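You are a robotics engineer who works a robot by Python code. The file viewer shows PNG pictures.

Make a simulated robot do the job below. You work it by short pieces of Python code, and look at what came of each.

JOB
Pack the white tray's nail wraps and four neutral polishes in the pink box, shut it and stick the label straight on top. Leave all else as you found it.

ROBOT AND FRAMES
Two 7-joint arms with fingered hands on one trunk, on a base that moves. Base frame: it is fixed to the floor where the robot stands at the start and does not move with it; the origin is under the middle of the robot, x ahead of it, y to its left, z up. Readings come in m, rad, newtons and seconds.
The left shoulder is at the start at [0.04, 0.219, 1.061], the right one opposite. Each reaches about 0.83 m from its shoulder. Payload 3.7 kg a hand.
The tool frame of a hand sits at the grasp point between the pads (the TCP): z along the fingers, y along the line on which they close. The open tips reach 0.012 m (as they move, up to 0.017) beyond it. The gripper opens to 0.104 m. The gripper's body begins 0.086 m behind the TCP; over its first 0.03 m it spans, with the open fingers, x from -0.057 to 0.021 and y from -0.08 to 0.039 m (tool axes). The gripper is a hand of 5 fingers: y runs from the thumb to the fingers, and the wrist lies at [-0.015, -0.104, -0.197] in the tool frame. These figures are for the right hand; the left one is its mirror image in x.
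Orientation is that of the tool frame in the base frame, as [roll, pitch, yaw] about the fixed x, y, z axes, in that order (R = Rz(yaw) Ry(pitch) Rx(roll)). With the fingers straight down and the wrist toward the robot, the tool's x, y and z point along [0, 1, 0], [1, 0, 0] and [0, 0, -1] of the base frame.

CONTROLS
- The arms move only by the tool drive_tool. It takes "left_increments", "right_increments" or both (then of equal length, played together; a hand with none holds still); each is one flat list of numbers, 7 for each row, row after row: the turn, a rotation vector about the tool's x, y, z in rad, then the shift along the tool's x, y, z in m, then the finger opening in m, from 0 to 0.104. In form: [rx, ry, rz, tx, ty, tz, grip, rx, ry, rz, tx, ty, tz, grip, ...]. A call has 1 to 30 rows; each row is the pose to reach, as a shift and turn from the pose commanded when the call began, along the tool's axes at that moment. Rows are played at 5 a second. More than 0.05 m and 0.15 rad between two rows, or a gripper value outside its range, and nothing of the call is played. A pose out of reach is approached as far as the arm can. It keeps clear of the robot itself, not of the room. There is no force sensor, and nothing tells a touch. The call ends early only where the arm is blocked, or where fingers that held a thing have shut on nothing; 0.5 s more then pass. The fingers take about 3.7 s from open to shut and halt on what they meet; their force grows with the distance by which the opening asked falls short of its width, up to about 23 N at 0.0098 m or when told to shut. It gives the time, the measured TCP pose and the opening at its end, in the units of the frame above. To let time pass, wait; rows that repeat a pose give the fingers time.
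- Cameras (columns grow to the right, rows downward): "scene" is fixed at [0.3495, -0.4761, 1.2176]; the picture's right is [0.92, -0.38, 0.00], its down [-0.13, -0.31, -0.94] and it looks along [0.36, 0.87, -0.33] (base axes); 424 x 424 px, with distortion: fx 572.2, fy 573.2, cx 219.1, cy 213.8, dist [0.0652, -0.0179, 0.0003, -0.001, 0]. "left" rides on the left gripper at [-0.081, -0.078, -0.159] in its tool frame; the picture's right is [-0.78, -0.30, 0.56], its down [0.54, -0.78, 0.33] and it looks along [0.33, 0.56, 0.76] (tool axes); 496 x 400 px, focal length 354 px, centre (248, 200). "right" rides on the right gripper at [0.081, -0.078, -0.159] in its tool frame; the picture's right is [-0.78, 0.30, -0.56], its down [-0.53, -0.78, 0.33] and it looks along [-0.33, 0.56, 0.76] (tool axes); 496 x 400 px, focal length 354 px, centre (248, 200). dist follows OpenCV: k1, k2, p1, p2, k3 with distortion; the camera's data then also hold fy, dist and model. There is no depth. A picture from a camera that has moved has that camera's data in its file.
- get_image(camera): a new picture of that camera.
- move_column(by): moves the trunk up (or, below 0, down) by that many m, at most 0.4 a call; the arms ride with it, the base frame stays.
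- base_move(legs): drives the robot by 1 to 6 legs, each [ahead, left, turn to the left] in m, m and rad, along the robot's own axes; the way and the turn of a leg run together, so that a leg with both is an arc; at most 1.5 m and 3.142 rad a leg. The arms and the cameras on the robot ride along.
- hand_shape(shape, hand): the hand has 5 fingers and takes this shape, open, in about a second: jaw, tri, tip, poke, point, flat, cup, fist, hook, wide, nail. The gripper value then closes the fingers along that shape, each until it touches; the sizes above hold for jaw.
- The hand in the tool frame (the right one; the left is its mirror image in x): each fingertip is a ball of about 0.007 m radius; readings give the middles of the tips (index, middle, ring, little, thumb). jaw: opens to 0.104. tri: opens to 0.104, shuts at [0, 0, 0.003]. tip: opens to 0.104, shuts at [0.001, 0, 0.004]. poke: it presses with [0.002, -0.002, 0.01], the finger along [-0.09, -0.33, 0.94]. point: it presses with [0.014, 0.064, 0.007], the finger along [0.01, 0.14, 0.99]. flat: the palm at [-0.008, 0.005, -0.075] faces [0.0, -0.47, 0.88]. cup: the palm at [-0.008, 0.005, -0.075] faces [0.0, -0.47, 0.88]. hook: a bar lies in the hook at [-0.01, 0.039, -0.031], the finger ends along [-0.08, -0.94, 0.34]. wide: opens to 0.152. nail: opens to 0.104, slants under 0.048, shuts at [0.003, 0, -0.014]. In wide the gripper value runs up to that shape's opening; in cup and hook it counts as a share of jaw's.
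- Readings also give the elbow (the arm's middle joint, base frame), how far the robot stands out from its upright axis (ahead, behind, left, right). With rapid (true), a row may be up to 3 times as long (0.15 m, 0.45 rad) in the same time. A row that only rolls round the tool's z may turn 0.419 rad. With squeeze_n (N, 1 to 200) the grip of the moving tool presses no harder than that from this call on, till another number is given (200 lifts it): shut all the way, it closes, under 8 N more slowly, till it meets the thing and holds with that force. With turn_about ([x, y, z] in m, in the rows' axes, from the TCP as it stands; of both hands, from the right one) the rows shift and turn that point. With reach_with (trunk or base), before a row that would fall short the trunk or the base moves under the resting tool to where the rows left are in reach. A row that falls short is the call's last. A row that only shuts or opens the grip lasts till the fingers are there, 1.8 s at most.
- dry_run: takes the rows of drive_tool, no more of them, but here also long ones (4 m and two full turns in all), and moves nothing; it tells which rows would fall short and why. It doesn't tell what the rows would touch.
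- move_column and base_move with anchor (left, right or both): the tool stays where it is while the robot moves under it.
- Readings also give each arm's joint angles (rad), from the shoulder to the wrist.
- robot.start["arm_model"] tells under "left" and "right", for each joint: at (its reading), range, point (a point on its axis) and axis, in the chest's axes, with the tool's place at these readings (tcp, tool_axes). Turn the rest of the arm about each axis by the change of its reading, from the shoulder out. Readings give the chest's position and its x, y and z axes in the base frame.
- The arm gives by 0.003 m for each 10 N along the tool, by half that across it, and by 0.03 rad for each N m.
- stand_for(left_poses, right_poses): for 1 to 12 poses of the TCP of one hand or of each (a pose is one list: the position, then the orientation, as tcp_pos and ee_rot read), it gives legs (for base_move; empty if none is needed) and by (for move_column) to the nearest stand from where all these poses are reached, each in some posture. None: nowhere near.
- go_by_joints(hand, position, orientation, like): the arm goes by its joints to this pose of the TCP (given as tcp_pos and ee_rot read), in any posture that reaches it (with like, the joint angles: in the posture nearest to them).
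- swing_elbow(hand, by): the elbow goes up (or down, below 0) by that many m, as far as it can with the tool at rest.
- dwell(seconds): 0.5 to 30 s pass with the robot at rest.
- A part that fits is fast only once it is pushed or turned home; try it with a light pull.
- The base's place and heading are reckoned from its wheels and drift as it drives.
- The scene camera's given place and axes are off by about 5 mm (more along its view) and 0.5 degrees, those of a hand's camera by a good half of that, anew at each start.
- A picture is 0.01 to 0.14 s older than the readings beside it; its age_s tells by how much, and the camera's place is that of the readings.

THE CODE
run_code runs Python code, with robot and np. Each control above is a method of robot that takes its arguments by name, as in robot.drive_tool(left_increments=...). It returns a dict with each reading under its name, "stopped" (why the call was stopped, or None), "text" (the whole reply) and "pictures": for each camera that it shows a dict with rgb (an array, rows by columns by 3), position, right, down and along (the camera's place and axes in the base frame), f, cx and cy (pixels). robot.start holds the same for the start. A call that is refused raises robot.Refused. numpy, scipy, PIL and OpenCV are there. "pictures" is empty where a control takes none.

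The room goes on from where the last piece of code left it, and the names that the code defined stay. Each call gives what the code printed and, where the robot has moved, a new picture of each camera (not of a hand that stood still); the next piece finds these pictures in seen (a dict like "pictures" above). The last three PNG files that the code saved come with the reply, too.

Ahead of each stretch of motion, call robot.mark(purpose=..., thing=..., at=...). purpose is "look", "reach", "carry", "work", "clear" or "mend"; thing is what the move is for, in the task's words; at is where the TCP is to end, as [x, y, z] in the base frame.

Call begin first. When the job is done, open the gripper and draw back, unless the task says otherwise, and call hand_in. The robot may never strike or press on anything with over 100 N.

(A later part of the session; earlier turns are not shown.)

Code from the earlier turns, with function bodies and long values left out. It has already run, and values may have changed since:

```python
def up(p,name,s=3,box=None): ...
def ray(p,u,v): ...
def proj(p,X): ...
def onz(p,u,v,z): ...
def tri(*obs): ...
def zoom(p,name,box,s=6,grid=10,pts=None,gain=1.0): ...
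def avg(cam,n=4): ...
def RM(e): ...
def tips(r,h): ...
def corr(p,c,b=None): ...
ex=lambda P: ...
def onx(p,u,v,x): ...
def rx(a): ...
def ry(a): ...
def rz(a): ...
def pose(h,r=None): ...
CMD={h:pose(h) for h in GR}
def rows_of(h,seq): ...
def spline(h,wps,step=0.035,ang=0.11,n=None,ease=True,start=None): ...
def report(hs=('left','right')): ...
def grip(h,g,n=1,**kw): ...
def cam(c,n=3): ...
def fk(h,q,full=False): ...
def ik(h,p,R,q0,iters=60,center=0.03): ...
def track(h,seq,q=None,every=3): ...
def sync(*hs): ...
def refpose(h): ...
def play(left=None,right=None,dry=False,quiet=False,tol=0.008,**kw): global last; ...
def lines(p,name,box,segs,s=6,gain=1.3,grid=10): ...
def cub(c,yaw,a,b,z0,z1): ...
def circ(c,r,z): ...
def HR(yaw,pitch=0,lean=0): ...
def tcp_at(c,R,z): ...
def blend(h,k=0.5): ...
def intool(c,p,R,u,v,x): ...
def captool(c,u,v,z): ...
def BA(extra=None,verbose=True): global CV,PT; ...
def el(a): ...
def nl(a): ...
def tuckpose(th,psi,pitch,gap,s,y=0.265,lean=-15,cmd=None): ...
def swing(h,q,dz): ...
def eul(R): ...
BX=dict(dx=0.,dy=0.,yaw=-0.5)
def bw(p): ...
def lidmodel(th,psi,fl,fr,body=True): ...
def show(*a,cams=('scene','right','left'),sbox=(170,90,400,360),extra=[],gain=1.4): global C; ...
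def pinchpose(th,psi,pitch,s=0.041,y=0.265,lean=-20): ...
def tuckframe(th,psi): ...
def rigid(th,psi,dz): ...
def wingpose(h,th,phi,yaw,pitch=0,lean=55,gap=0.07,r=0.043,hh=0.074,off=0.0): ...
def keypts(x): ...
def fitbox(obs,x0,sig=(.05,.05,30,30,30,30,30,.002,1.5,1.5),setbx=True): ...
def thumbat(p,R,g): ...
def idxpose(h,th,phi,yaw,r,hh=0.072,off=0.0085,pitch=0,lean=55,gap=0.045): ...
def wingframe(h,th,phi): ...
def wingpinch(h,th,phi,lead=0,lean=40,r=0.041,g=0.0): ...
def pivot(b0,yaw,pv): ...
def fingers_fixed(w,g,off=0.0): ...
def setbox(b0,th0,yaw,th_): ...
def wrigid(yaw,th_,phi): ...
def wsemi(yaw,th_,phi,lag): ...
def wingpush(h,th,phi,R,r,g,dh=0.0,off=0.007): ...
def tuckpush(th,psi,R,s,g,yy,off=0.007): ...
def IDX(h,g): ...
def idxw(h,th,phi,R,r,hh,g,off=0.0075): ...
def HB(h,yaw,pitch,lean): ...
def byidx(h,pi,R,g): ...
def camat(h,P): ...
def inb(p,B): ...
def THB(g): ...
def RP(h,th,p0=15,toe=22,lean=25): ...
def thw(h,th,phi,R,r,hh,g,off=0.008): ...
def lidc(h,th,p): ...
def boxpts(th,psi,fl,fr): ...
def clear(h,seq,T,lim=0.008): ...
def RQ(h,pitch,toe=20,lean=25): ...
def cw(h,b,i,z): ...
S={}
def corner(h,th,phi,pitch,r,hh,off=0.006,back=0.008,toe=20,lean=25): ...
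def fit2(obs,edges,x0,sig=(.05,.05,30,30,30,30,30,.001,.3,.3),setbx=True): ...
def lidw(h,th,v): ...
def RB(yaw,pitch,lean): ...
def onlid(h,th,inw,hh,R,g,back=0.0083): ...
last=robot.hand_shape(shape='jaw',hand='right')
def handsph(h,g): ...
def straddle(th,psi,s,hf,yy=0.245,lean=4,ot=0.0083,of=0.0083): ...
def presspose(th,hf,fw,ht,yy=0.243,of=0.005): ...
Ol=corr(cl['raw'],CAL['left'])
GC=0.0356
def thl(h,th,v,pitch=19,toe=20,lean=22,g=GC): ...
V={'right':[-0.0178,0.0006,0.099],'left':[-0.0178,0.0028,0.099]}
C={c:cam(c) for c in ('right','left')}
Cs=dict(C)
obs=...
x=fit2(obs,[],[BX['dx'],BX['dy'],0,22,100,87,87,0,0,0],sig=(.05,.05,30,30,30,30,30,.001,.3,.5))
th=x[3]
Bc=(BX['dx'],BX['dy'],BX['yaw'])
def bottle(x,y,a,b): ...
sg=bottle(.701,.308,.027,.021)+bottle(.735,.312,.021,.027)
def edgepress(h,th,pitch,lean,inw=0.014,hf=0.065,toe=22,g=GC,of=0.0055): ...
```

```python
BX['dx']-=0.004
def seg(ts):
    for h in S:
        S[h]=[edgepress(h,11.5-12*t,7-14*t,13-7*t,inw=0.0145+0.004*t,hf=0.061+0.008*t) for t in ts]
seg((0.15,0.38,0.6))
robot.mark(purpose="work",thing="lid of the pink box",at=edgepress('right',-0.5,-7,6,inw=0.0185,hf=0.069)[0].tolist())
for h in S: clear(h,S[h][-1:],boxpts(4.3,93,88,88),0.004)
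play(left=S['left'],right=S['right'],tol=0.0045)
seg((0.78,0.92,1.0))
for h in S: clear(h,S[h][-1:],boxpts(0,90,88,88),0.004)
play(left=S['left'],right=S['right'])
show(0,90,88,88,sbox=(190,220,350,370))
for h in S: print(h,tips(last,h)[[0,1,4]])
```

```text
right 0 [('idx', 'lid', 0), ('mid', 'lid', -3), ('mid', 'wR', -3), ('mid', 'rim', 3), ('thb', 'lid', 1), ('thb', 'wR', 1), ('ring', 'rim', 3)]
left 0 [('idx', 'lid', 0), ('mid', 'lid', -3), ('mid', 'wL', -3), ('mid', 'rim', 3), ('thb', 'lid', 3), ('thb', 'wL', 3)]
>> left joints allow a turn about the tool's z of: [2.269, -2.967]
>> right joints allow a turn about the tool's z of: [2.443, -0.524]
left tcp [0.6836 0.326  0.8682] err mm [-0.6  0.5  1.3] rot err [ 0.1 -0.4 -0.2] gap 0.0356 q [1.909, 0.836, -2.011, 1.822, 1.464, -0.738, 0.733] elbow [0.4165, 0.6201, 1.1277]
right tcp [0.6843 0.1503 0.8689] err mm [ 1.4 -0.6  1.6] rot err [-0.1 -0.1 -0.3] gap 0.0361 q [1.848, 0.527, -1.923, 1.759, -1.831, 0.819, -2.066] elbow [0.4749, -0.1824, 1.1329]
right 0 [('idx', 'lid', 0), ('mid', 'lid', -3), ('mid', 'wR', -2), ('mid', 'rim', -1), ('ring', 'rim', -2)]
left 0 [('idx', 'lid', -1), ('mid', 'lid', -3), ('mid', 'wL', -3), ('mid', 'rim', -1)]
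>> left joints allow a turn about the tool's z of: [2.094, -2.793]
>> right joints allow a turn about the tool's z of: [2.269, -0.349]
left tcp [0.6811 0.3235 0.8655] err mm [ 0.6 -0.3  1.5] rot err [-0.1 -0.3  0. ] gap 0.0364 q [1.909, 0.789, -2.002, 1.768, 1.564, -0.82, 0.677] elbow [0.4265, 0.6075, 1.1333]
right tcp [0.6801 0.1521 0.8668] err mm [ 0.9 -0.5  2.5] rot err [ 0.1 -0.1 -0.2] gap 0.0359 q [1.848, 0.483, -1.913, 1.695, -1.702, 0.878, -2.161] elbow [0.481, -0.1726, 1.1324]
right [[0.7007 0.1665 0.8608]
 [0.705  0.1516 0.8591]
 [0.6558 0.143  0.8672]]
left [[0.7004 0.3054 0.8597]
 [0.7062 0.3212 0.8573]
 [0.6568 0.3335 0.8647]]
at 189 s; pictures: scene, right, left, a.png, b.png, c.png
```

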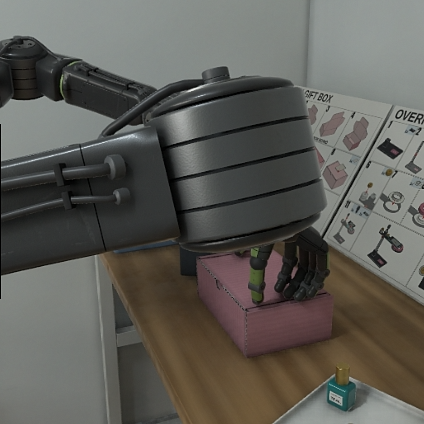

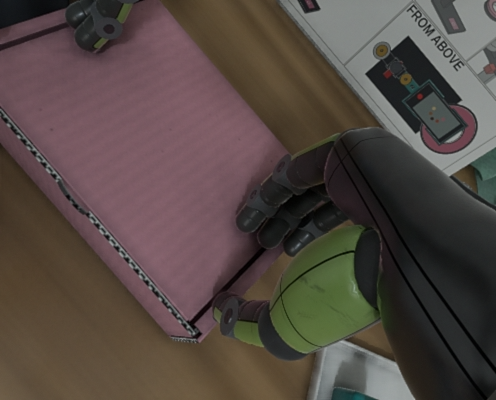

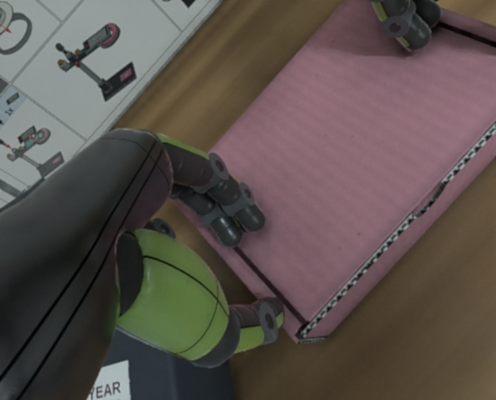

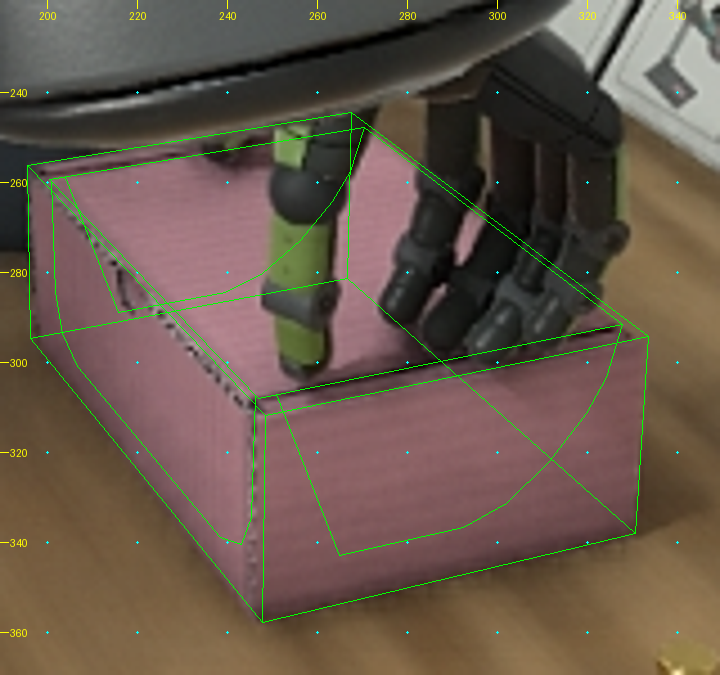

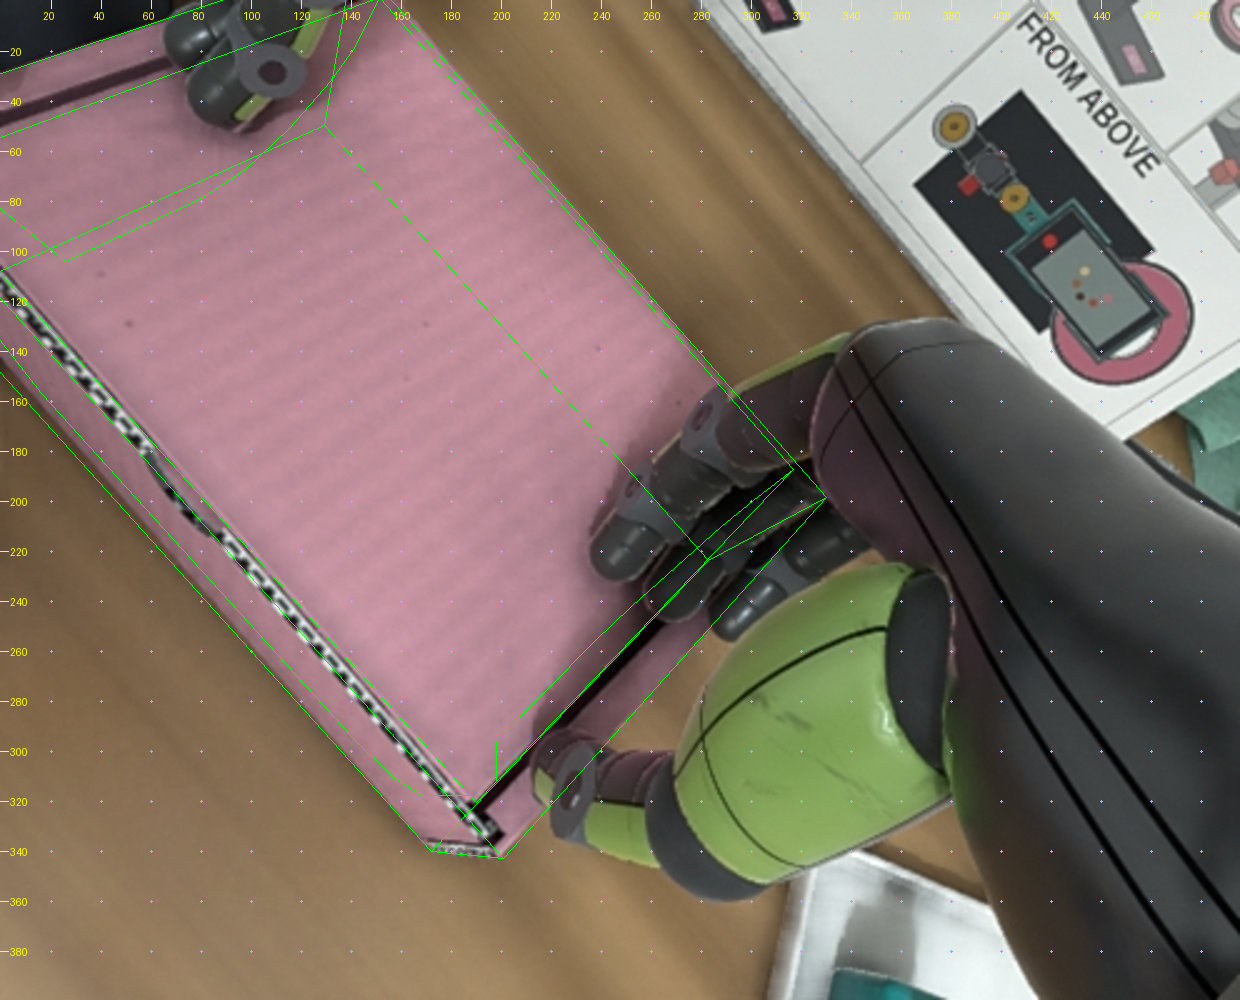

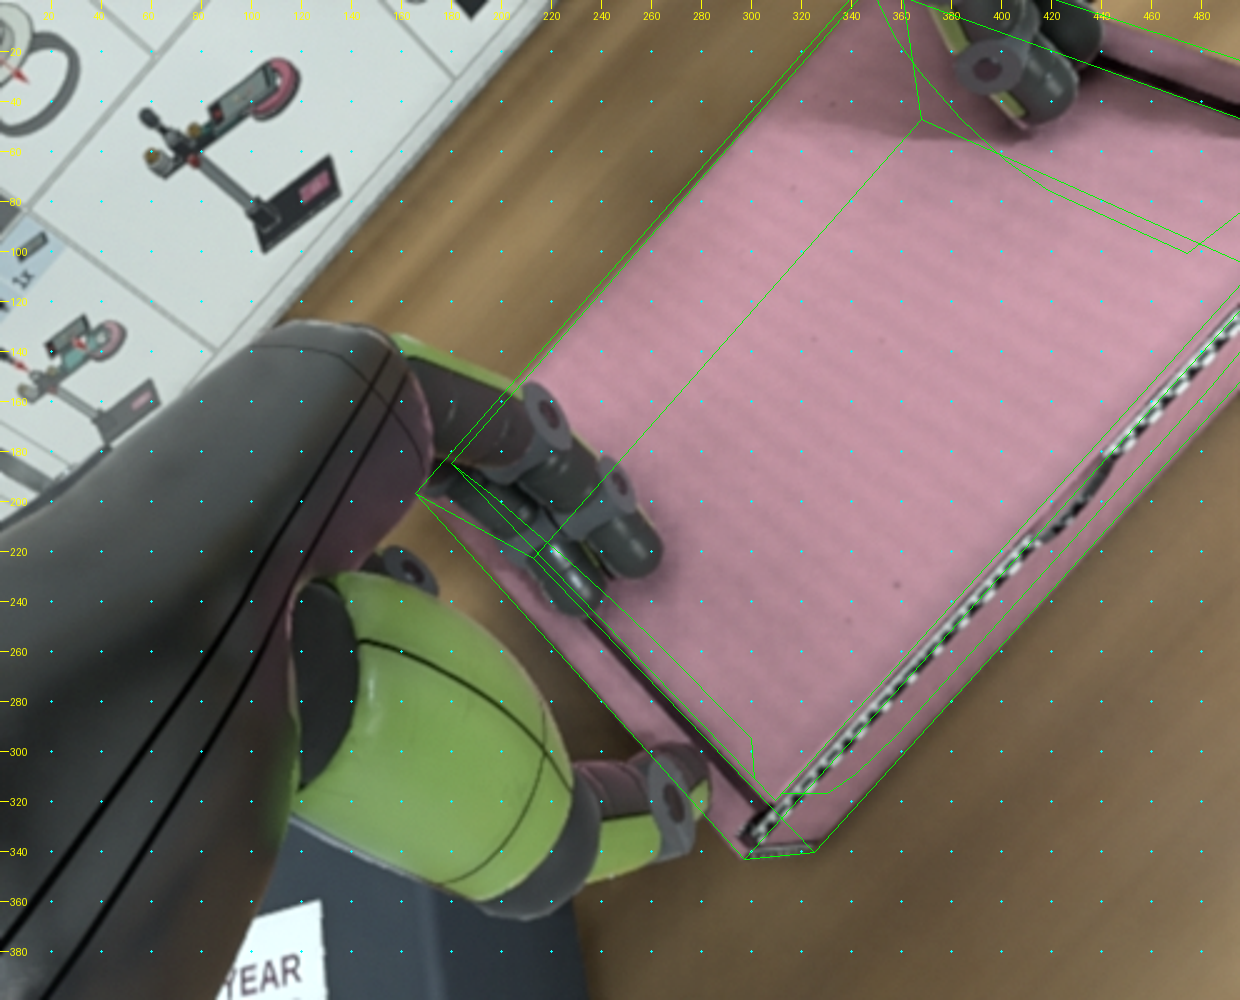

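```python
print({k:np.round(v,4) for k,v in PT.items() if k.startswith('lab') or 'blue' in k or 'disp' in k})
nm=(np.array(PT['lab_nr'])+PT['lab_nl'])/2; fm=(np.array(PT['lab_fr'])+PT['lab_fl'])/2; ax=(fm-nm); ax[2]=0; ax/=np.linalg.norm(ax); LY=np.degrees(np.arctan2(ax[1],ax[0])); print(nm,fm,LY)
RL=HR(LY,60,0); pg=nm+0.0145*ax-RL@[0,0,0.0035]
p0,R0=CMD['left']
W=[(p0+[-0.004,0.008,0.03],RQ('left',0,22,6),0.034),(np.array([0.635,0.44,0.92]),HR(-26,32,-3),0.03),(pg-0.04*ax+[0,0,0.012],RL,0.026)]
sl=spline('left',W); print(len(sl))
q=track('left',sl,every=4)
s2=spline('left',[(pg,RL,0.026),(pg+[0,0,0.06],RL,0),(np.array([0.655,0.22,0.92]),HR(0,65,0),0),(np.array([0.66,0.22,0.88]),HR(0,68,0),0)],start=sl[-1])
track('left',s2,q,every=4)
play(left=sl+s2,dry=True)
zoom(C['scene'],'a.png',(60,160,260,330),5,grid=20,gain=1.4)
for uv in [(113,253),(87,203)]: print(onz(C['scene'],*uv,0.7833 if uv[1]>240 else 0.81))
```

```text
{'lab_fr': array([0.705 , 0.4188, 0.8572]), 'lab_fl': array([0.7354, 0.4716, 0.8584]), 'lab_nr': array([0.6263, 0.4648, 0.8559]), 'lab_nl': array([0.657 , 0.5178, 0.8562])}
[0.6417 0.4913 0.8561] [0.7202 0.4452 0.8578] -30.42155208146202
13
0 [ 1.88  0.83 -1.93  1.81  1.49 -0.86  0.7 ] 0.0 elbow [0.42 0.62 1.12] wrist [0.61 0.4  1.08]
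4 [ 1.76  1.2  -1.74  2.11  1.14 -0.72  0.73] 0.0 elbow [0.33 0.68 1.08] wrist [0.53 0.47 1.07]
8 [ 2.25  1.72 -2.5   2.16  0.53  0.01  0.85] 0.0 elbow [0.19 0.71 1.03] wrist [0.45 0.59 0.98]
12 [ 1.52  1.6  -2.18  1.95  1.15  0.73  0.12] 0.0 elbow [0.21 0.71 1.05] wrist [0.43 0.63 0.88]
0 [ 1.39  1.55 -2.06  1.92  1.2   0.74  0.08] 0.0 elbow [0.23 0.71 1.05] wrist [0.44 0.62 0.87]
4 [ 1.17  1.49 -1.79  1.9   1.25  0.69  0.05] 0.0 elbow [0.24 0.71 1.04] wrist [0.47 0.61 0.88]
8 [ 1.14  1.56 -1.63  2.05  1.44  0.56 -0.1 ] 0.0 elbow [0.22 0.71 1.05] wrist [0.46 0.59 0.92]
12 [ 1.04  1.04 -1.59  2.34  2.35  1.16 -1.33] 0.0 elbow [0.36 0.66 0.97] wrist [0.44 0.38 0.92]
16 [ 0.82  0.51 -1.4   2.19  2.29  1.5  -1.75] 0.0 elbow [0.42 0.53 0.87] wrist [0.43 0.24 0.91]
20 [ 0.61  0.46 -1.3   2.05  2.06  1.36 -1.69] 0.0 elbow [0.37 0.52 0.82] wrist [0.44 0.23 0.86]
34 rows: every row is in reach
left fingertips at the last pose, as now bent (base frame): [[0.673, 0.211, 0.902], [0.673, 0.228, 0.902], [0.606, 0.245, 0.894], [0.599, 0.257, 0.896], [0.653, 0.221, 0.855]]
[0.5528 0.5679 0.7833]
[0.5509 0.8244 0.81  ]
at 189 s; pictures: scene, a.png
```

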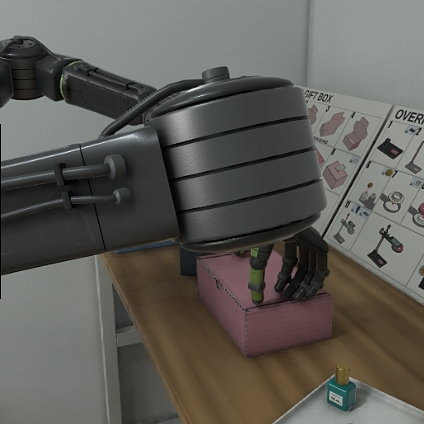

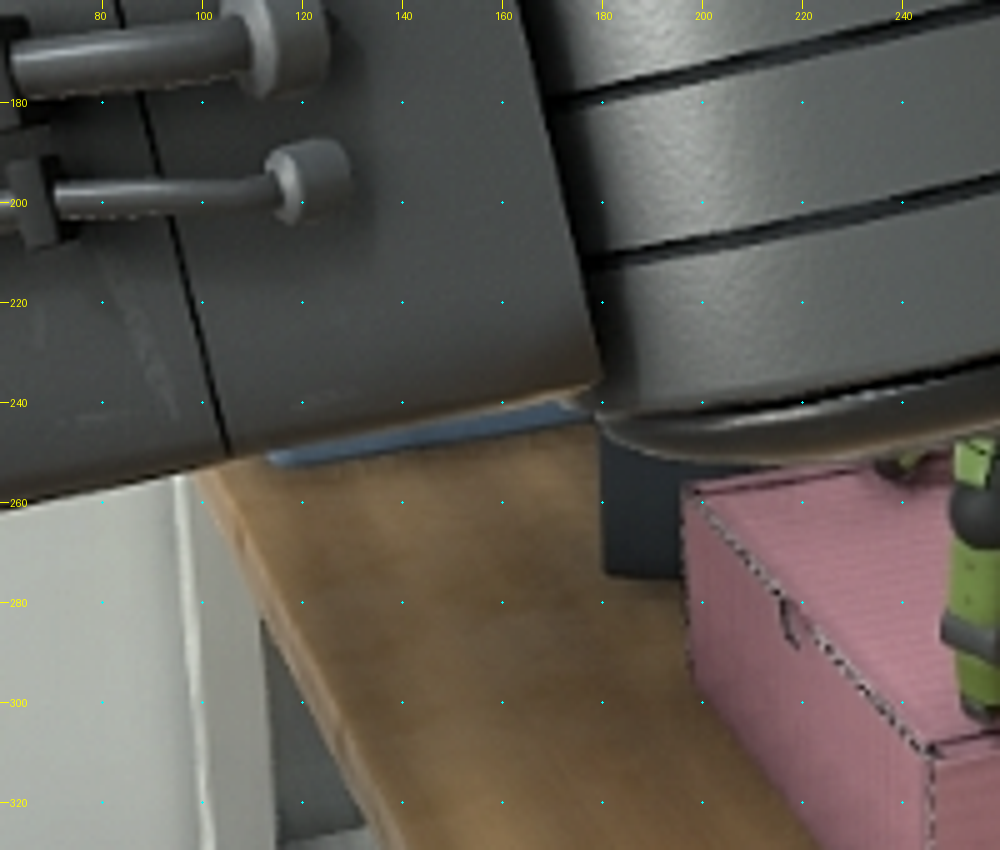

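```python
print(proj(C['left'],PT['lab_fr']),proj(Ol,PT['lab_fl']))
eRw=(np.array([0.765,0.205,0.925]),RQ('right',-4,8,10),0.036)
sr=spline('right',[(CMD['right'][0]+[0.003,0,0.025],CMD['right'][1],GC),eRw],n=9)
robot.mark(purpose="reach",thing="label",at=pg.tolist())
play(left=sl,right=sr)
lab=[[PT[k] for k in ('lab_fr','lab_fl','lab_nl','lab_nr','lab_fr')]]
show(0,90,88,88,sbox=(110,170,350,370),extra=lab)
```

```text
[[127.6606 358.7189]] [[ 50.6798 114.6486]]
>> left joints allow a turn about the tool's z of: [4.363, -1.396]
>> right joints allow a turn about the tool's z of: [1.222, -0.524]
left tcp [0.6186 0.5076 0.8704] err mm [1.5 1.9 0.6] rot err [ 0.1 -0.4  0. ] gap 0.0251 q [1.943, 1.614, -2.578, 1.95, 1.127, 0.709, 0.127] elbow [0.2025, 0.7152, 1.0458]
right tcp [0.7649 0.2054 0.9246] err mm [-0.1  0.4 -0.4] rot err [-0.1  0.3 -0.2] gap 0.0362 q [1.878, 0.211, -1.866, 1.248, -1.588, 0.974, -2.103] elbow [0.5024, -0.0892, 1.1513]
at 192 s; pictures: scene, right, left, a.png, b.png, c.png
```

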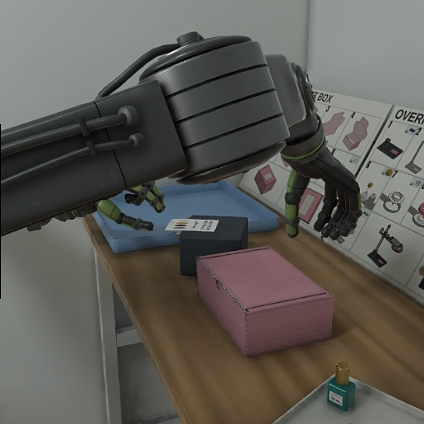

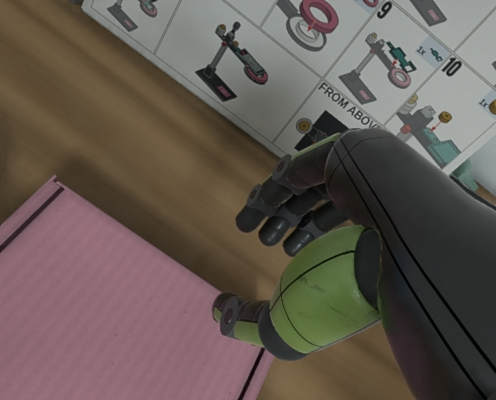

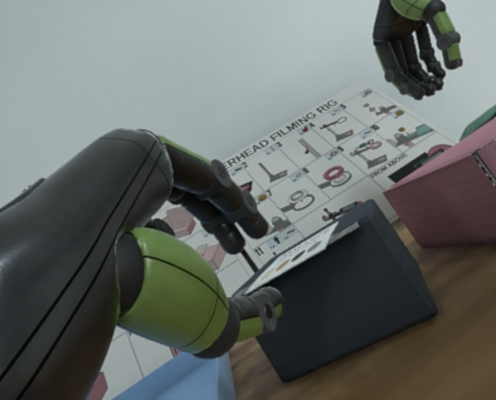

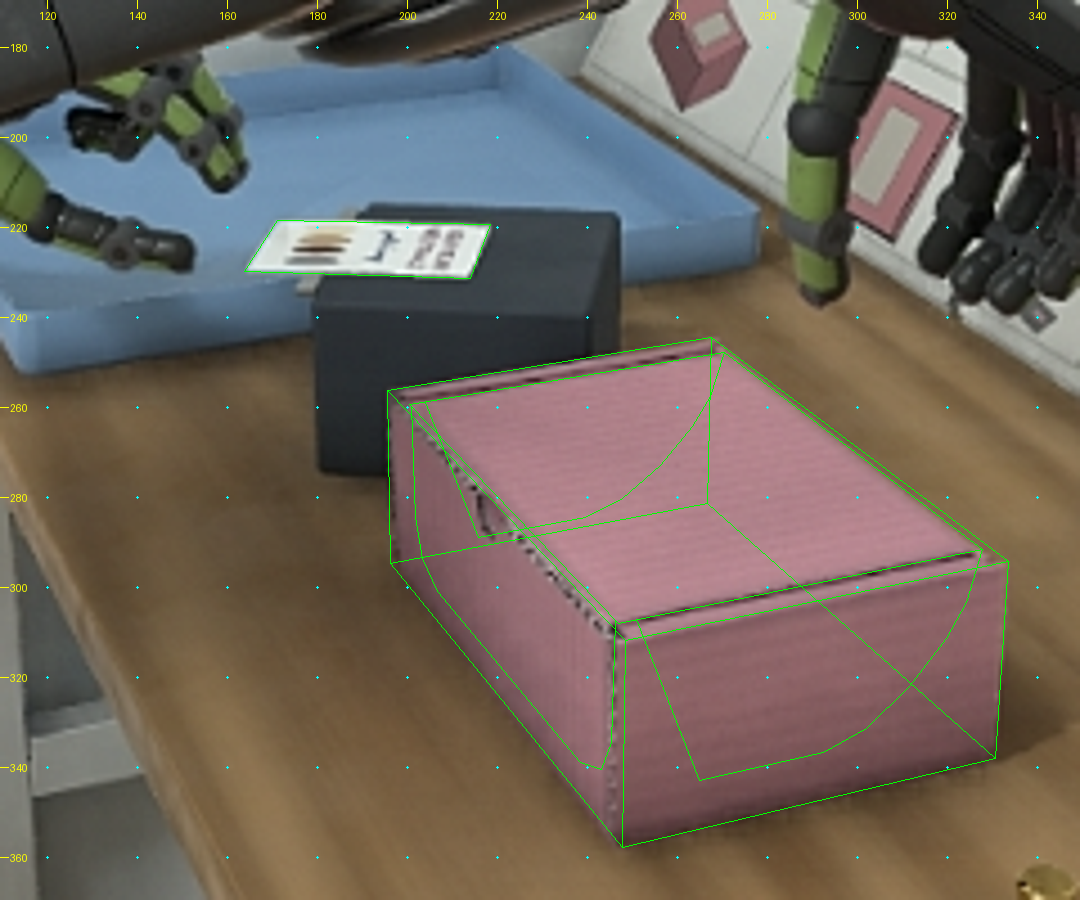

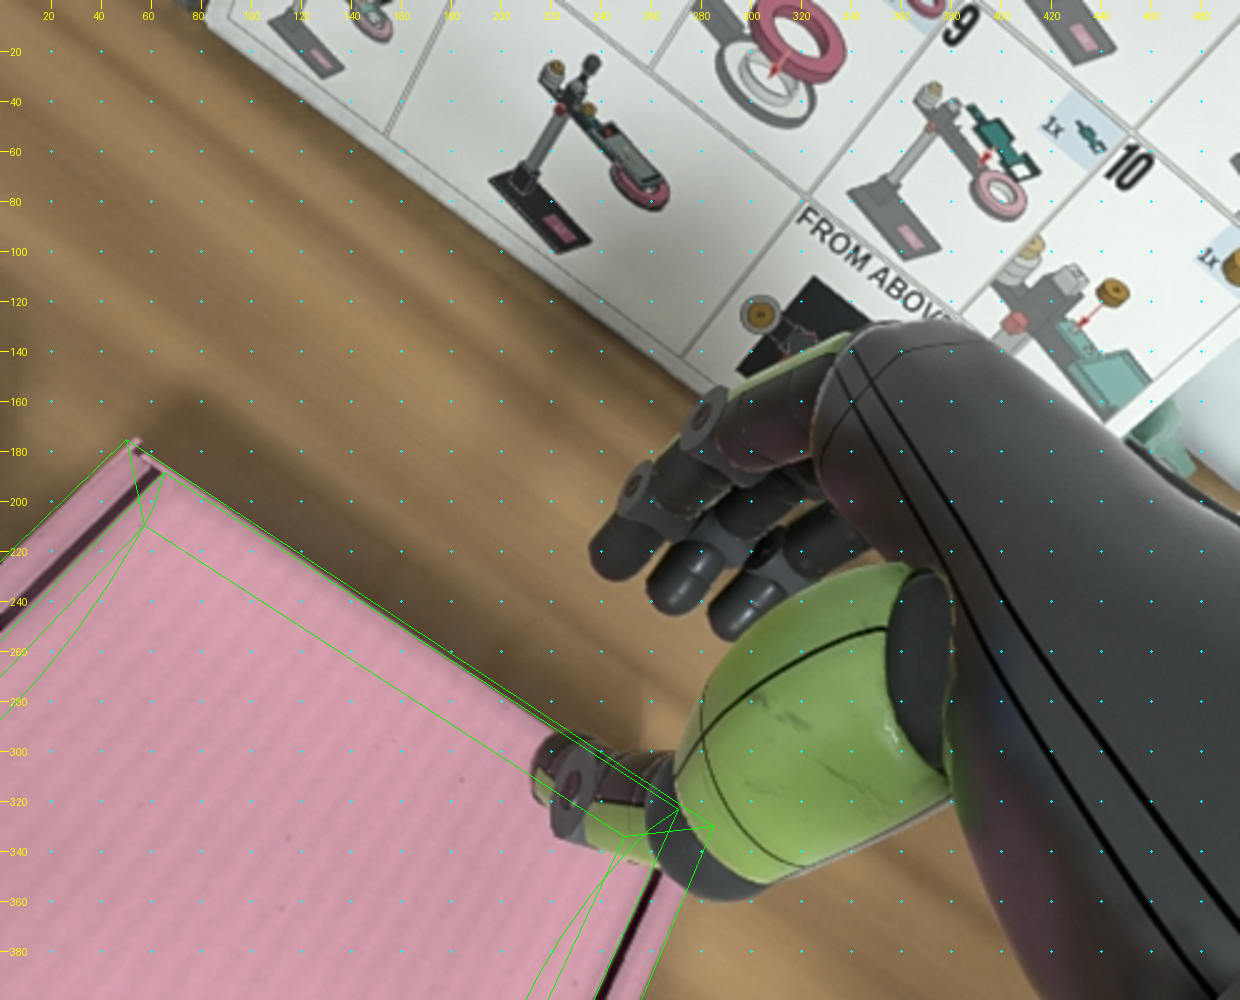

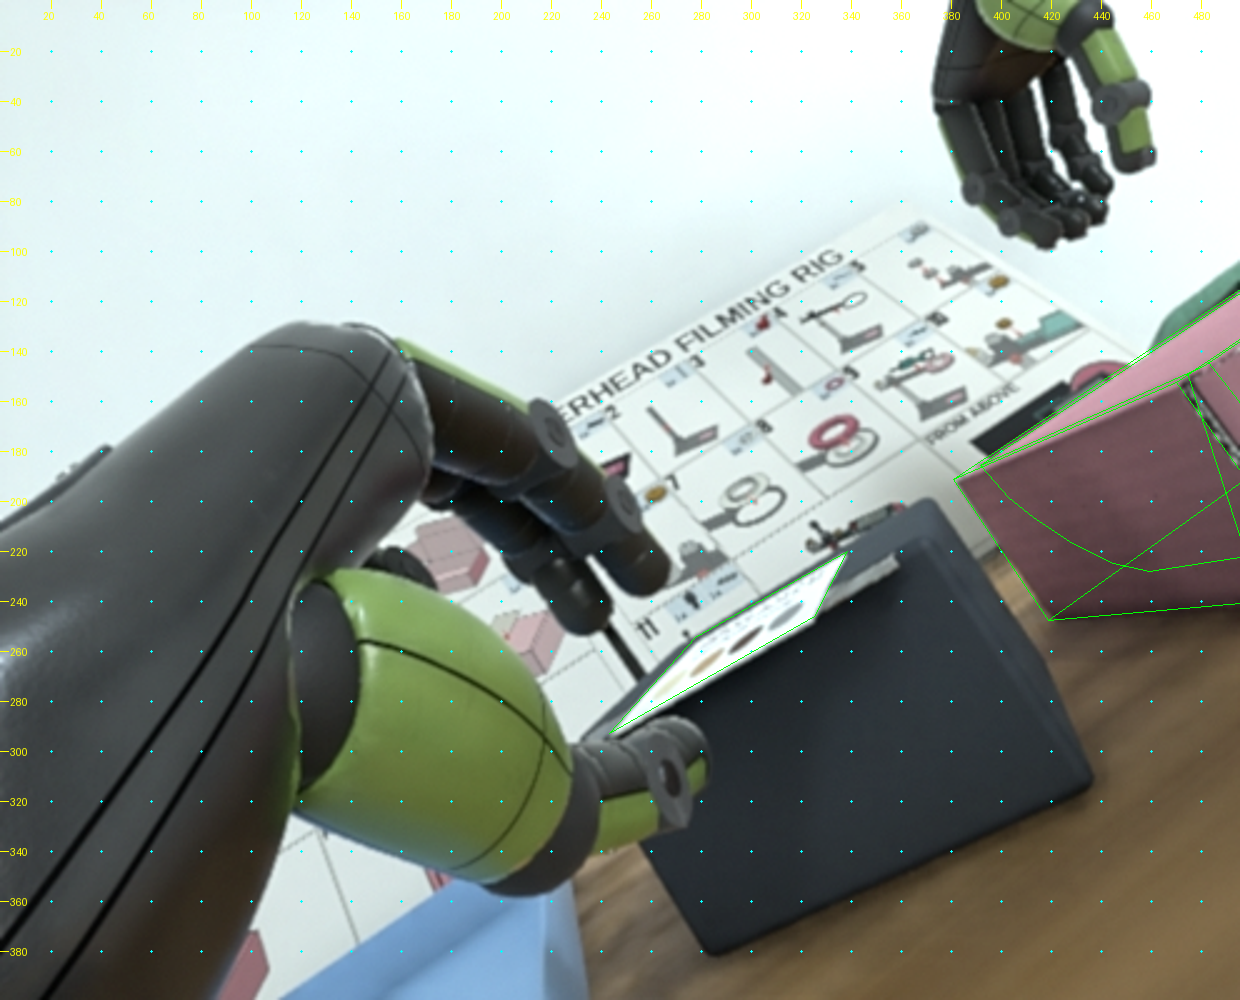

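```python
RL=HR(LY,63,0); pg=nm+0.015*ax+[0,0,0.0008]-RL@[0,0,0.0035]
sl=spline('left',[(pg-0.02*ax+[0,0,0.002],RL,0.022),(pg,RL,0.016)],step=0.012)
play(left=sl,quiet=True)
grip('left',0.0,1,squeeze_n=12)
C={c:cam(c) for c in ('scene','left')}
lines(C['scene'],'a.png',(110,170,260,290),lab,8,gain=1.3,grid=20)
lines(C['left'],'b.png',(150,150,450,400),lab,4,gain=1.2,grid=20)
```

```text
>> left joints allow a turn about the tool's z of: [4.189, -1.396]
>> left joints allow a turn about the tool's z of: [4.189, -1.396]
left tcp [0.6522 0.485  0.8602] err mm [ 0.3 -0.3  1.7] rot err [-0.  -0.1 -0.2] gap 0.0009 q [1.696, 1.395, -2.44, 1.864, 1.354, 0.892, -0.016] elbow [0.2708, 0.7081, 1.0552]
at 195 s; pictures: scene, left, a.png, b.png
```

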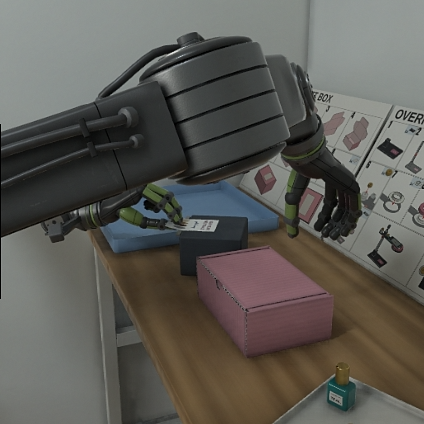

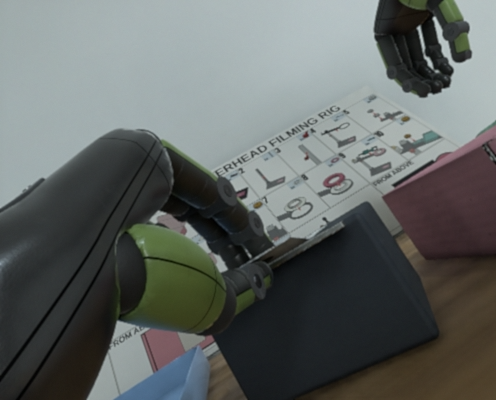

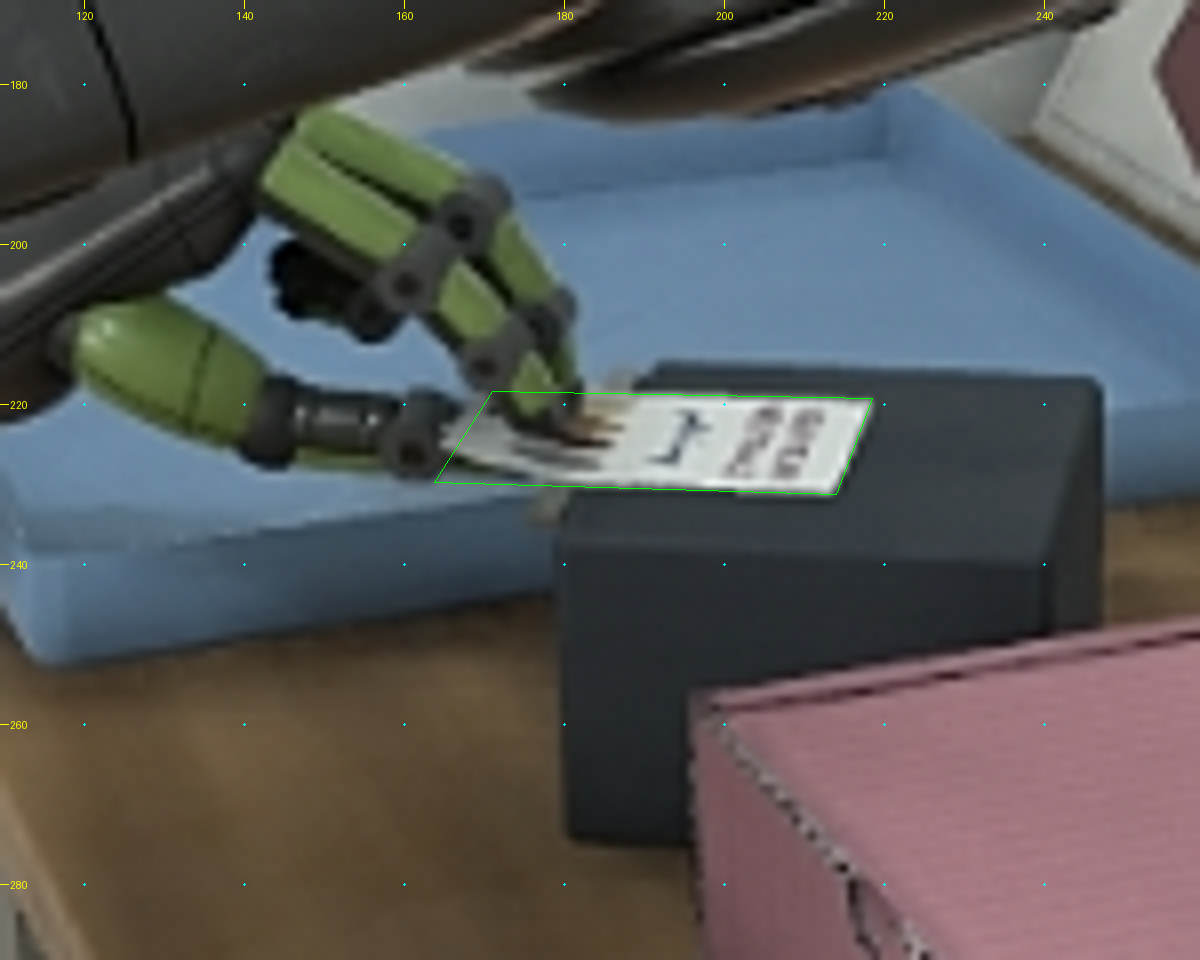

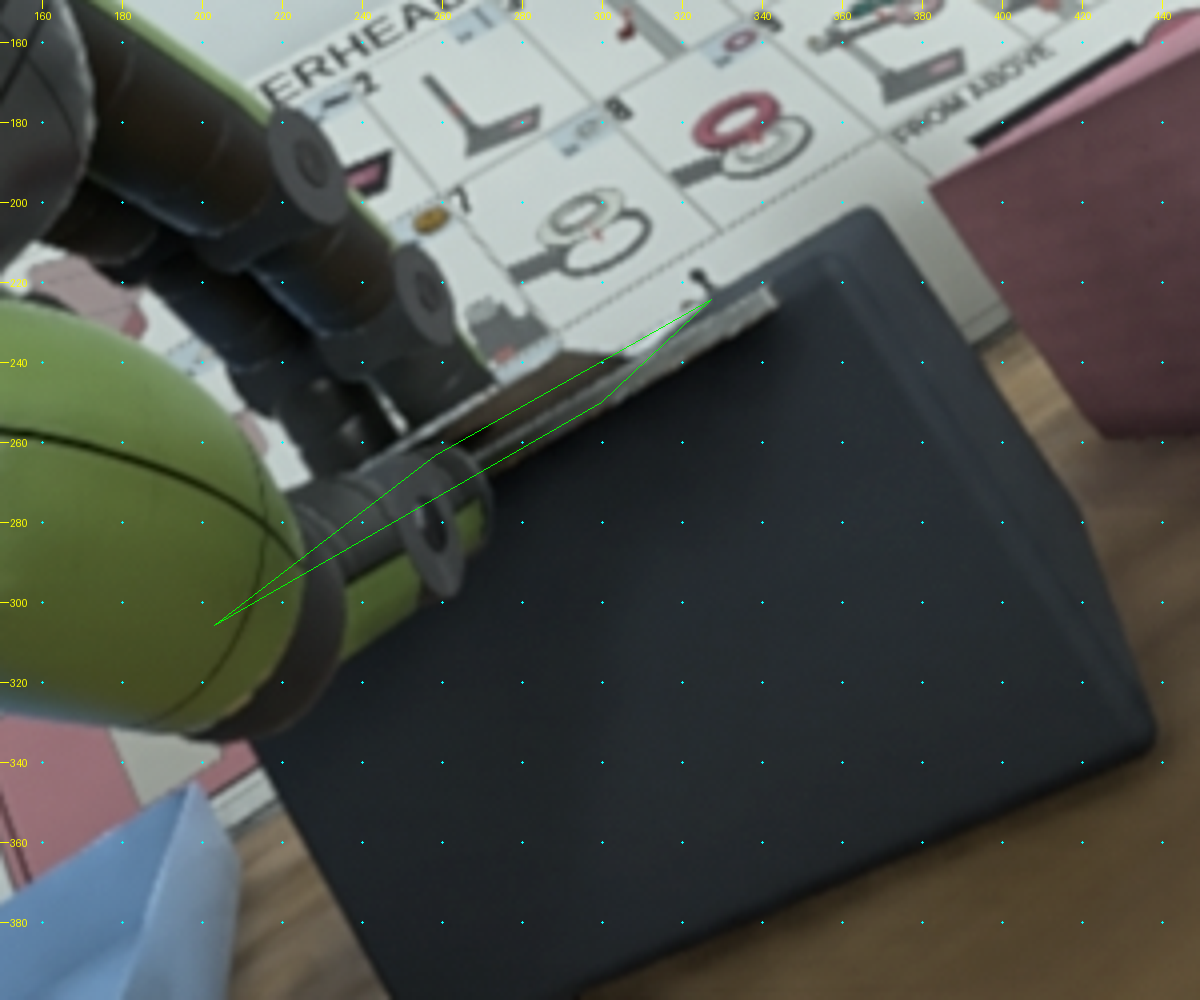

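```python
c0=pg+RL@[0,0,0.0035]
def peel(u):
    R=HR(LY,63-13*min(1,u/0.035),0); return (c0+[0,0,u]+ax*(0.33*u+1.6*u*u)-R@[0,0,0.0035],R,0.0)
robot.mark(purpose="work",thing="label",at=peel(0.075)[0].tolist())
play(left=[peel(u) for u in (0.002,0.006,0.012,0.019,0.026,0.032,0.036)])
C={c:cam(c) for c in ('scene','left')}
lines(C['scene'],'a.png',(110,160,260,280),lab,8,gain=1.3,grid=20)
lines(C['left'],'b.png',(150,150,450,400),lab,4,gain=1.2,grid=20)
```

```text
>> left joints allow a turn about the tool's z of: [0.0, 0.0]
left tcp [0.6656 0.4776 0.8942] err mm [ 1.3 -0.4 -0.9] rot err [ 0.2 -0.2 -0.3] gap 0.0001 q [1.773, 1.517, -2.183, 1.986, 1.292, 0.33, 0.099] elbow [0.2349, 0.7106, 1.0561]
at 197 s; pictures: scene, left, a.png, b.png
```

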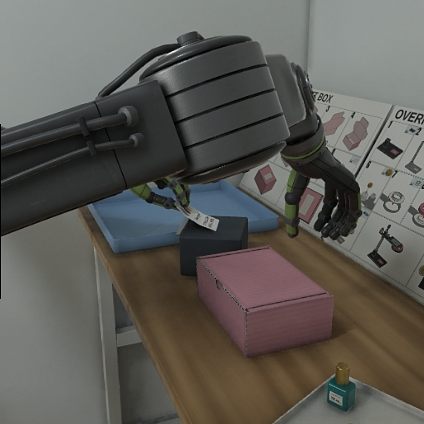

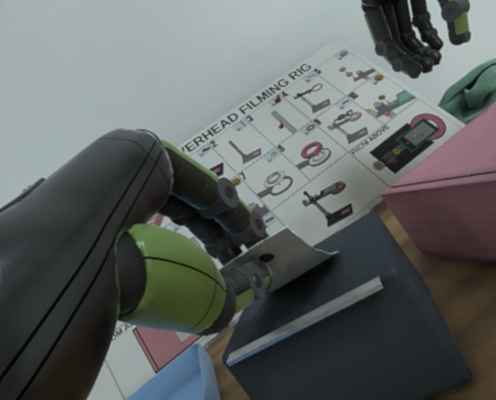

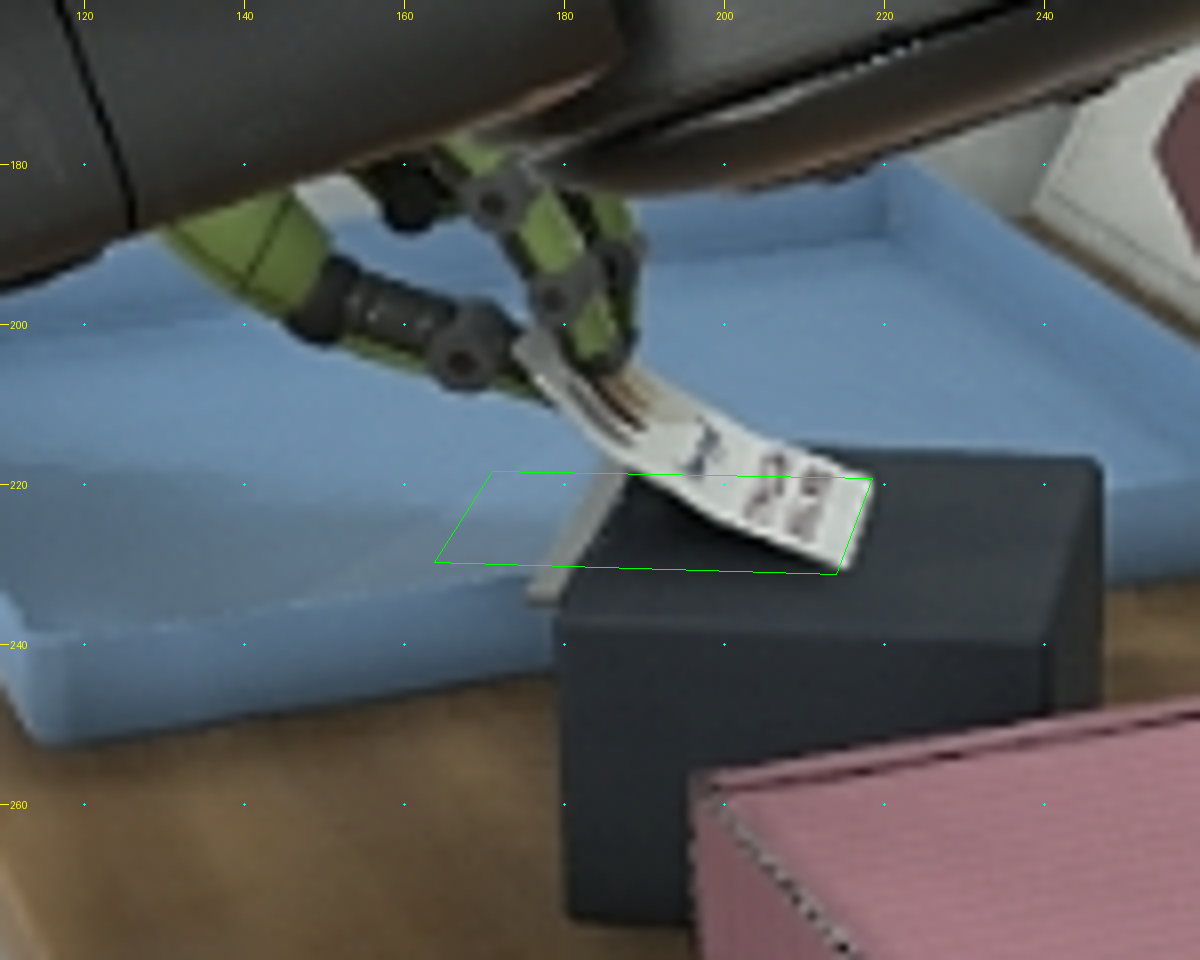

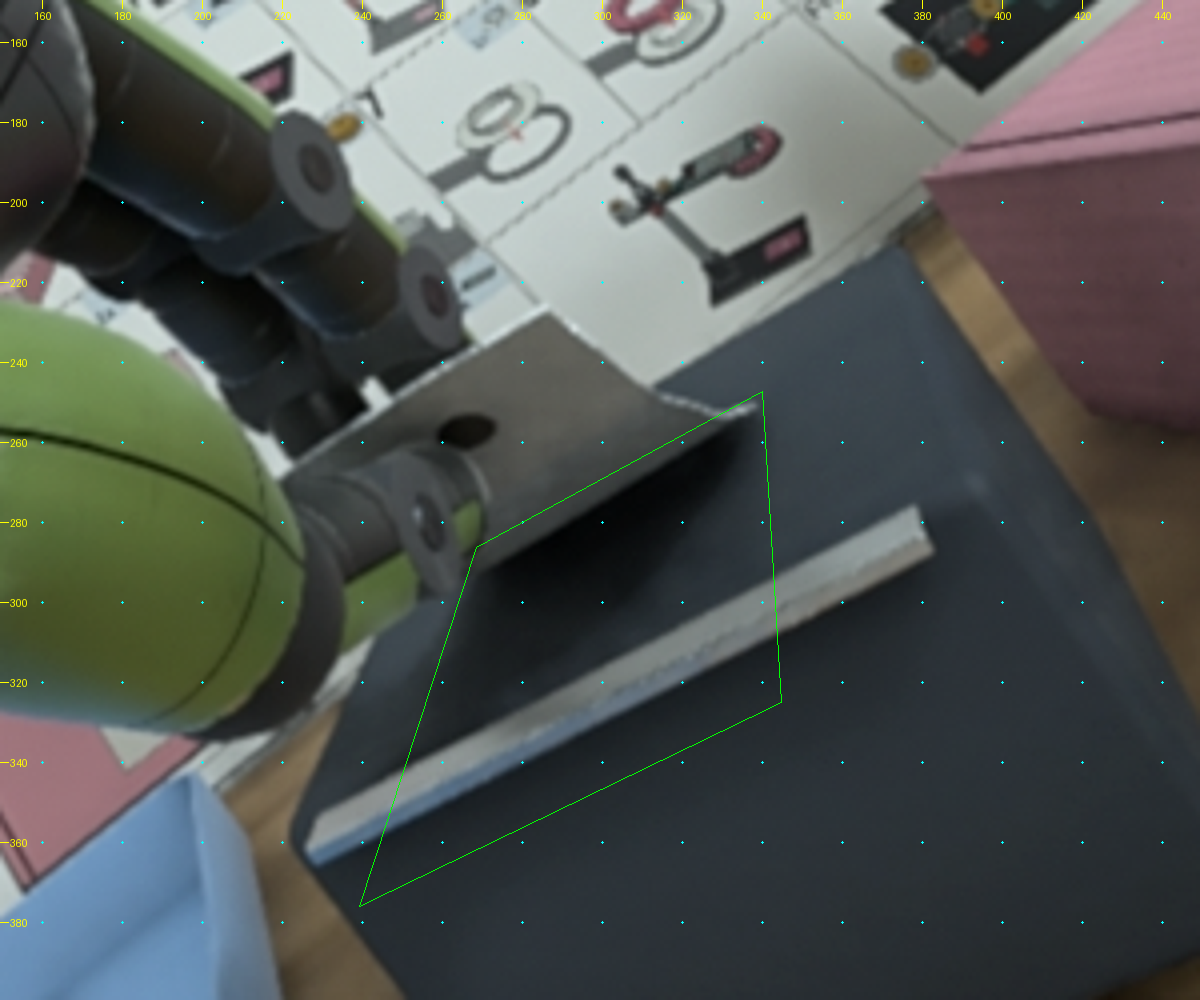

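```python
def pinchpose(c,yaw,pitch,g=0.0,lean=0):
    R=HR(yaw,pitch,lean); return (np.array(c)-R@[0,0,0.0035],R,g)
YL=bw([0.7235,0.245-0.015,0])[1]; print(YL,BX)
W=[pinchpose(c0+[0,0,0.066]+ax*0.018,LY,56),pinchpose([0.675,0.38,0.932],-20,62),pinchpose([0.678,YL,0.918],BX['yaw'],64)]
sl=spline('left',W,step=0.022)
Rw=HR(0,-2,20); sr=spline('right',[(np.array([0.774,0.198,0.903])-Rw@THB(0.036),Rw,0.036)],n=8)
print(len(sl)); track('left',sl,every=5)
robot.mark(purpose="carry",thing="label",at=W[-1][0].tolist())
play(left=sl,right=sr)
tgt=[bw([[0.7215+a*0.0455,0.230+b*0.0305,0.852] for a,b in [(1,1),(1,-1),(-1,-1),(-1,1),(1,1)]])]
show(0,90,88,88,sbox=(150,190,350,370),extra=tgt,gain=1.2)
```

```text
0.22227447760163146 {'dx': np.float64(-0.01854935882386505), 'dy': np.float64(-0.007724981777651995), 'yaw': np.float64(-0.06298931259092316)}
16
0 [ 1.65  1.53 -2.05  1.99  1.3   0.35  0.1 ] 0.0 elbow [0.23 0.71 1.05] wrist [0.48 0.6  0.95]
5 [ 1.34  1.42 -1.77  2.16  2.02  0.58 -0.68] 0.0 elbow [0.27 0.71 1.04] wrist [0.47 0.53 0.94]
10 [ 1.13  0.86 -1.63  2.27  2.46  1.33 -1.42] 0.0 elbow [0.4  0.62 0.97] wrist [0.46 0.34 0.93]
15 [ 0.83  0.48 -1.36  2.13  2.32  1.48 -1.75] 0.0 elbow [0.42 0.53 0.87] wrist [0.45 0.24 0.91]
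>> left joints allow a turn about the tool's z of: [1.571, -1.571]
>> right joints allow a turn about the tool's z of: [1.047, -0.524]
left tcp [0.6747 0.2221 0.9203] err mm [-0.2 -0.2  0.8] rot err [-0.1 -0.1 -0.3] gap 0.001 q [1.279, 0.473, -1.82, 2.133, 2.541, 1.754, -1.429] elbow [0.4773, 0.5242, 0.9722]
right tcp [0.7998 0.1979 0.9054] err mm [0.2 0.9 0.5] rot err [0. 0. 0.] gap 0.0362 q [1.805, 0.251, -1.874, 1.216, -1.67, 0.831, -1.927] elbow [0.5023, -0.1023, 1.1295]
at 201 s; pictures: scene, right, left, a.png, b.png, c.png
```

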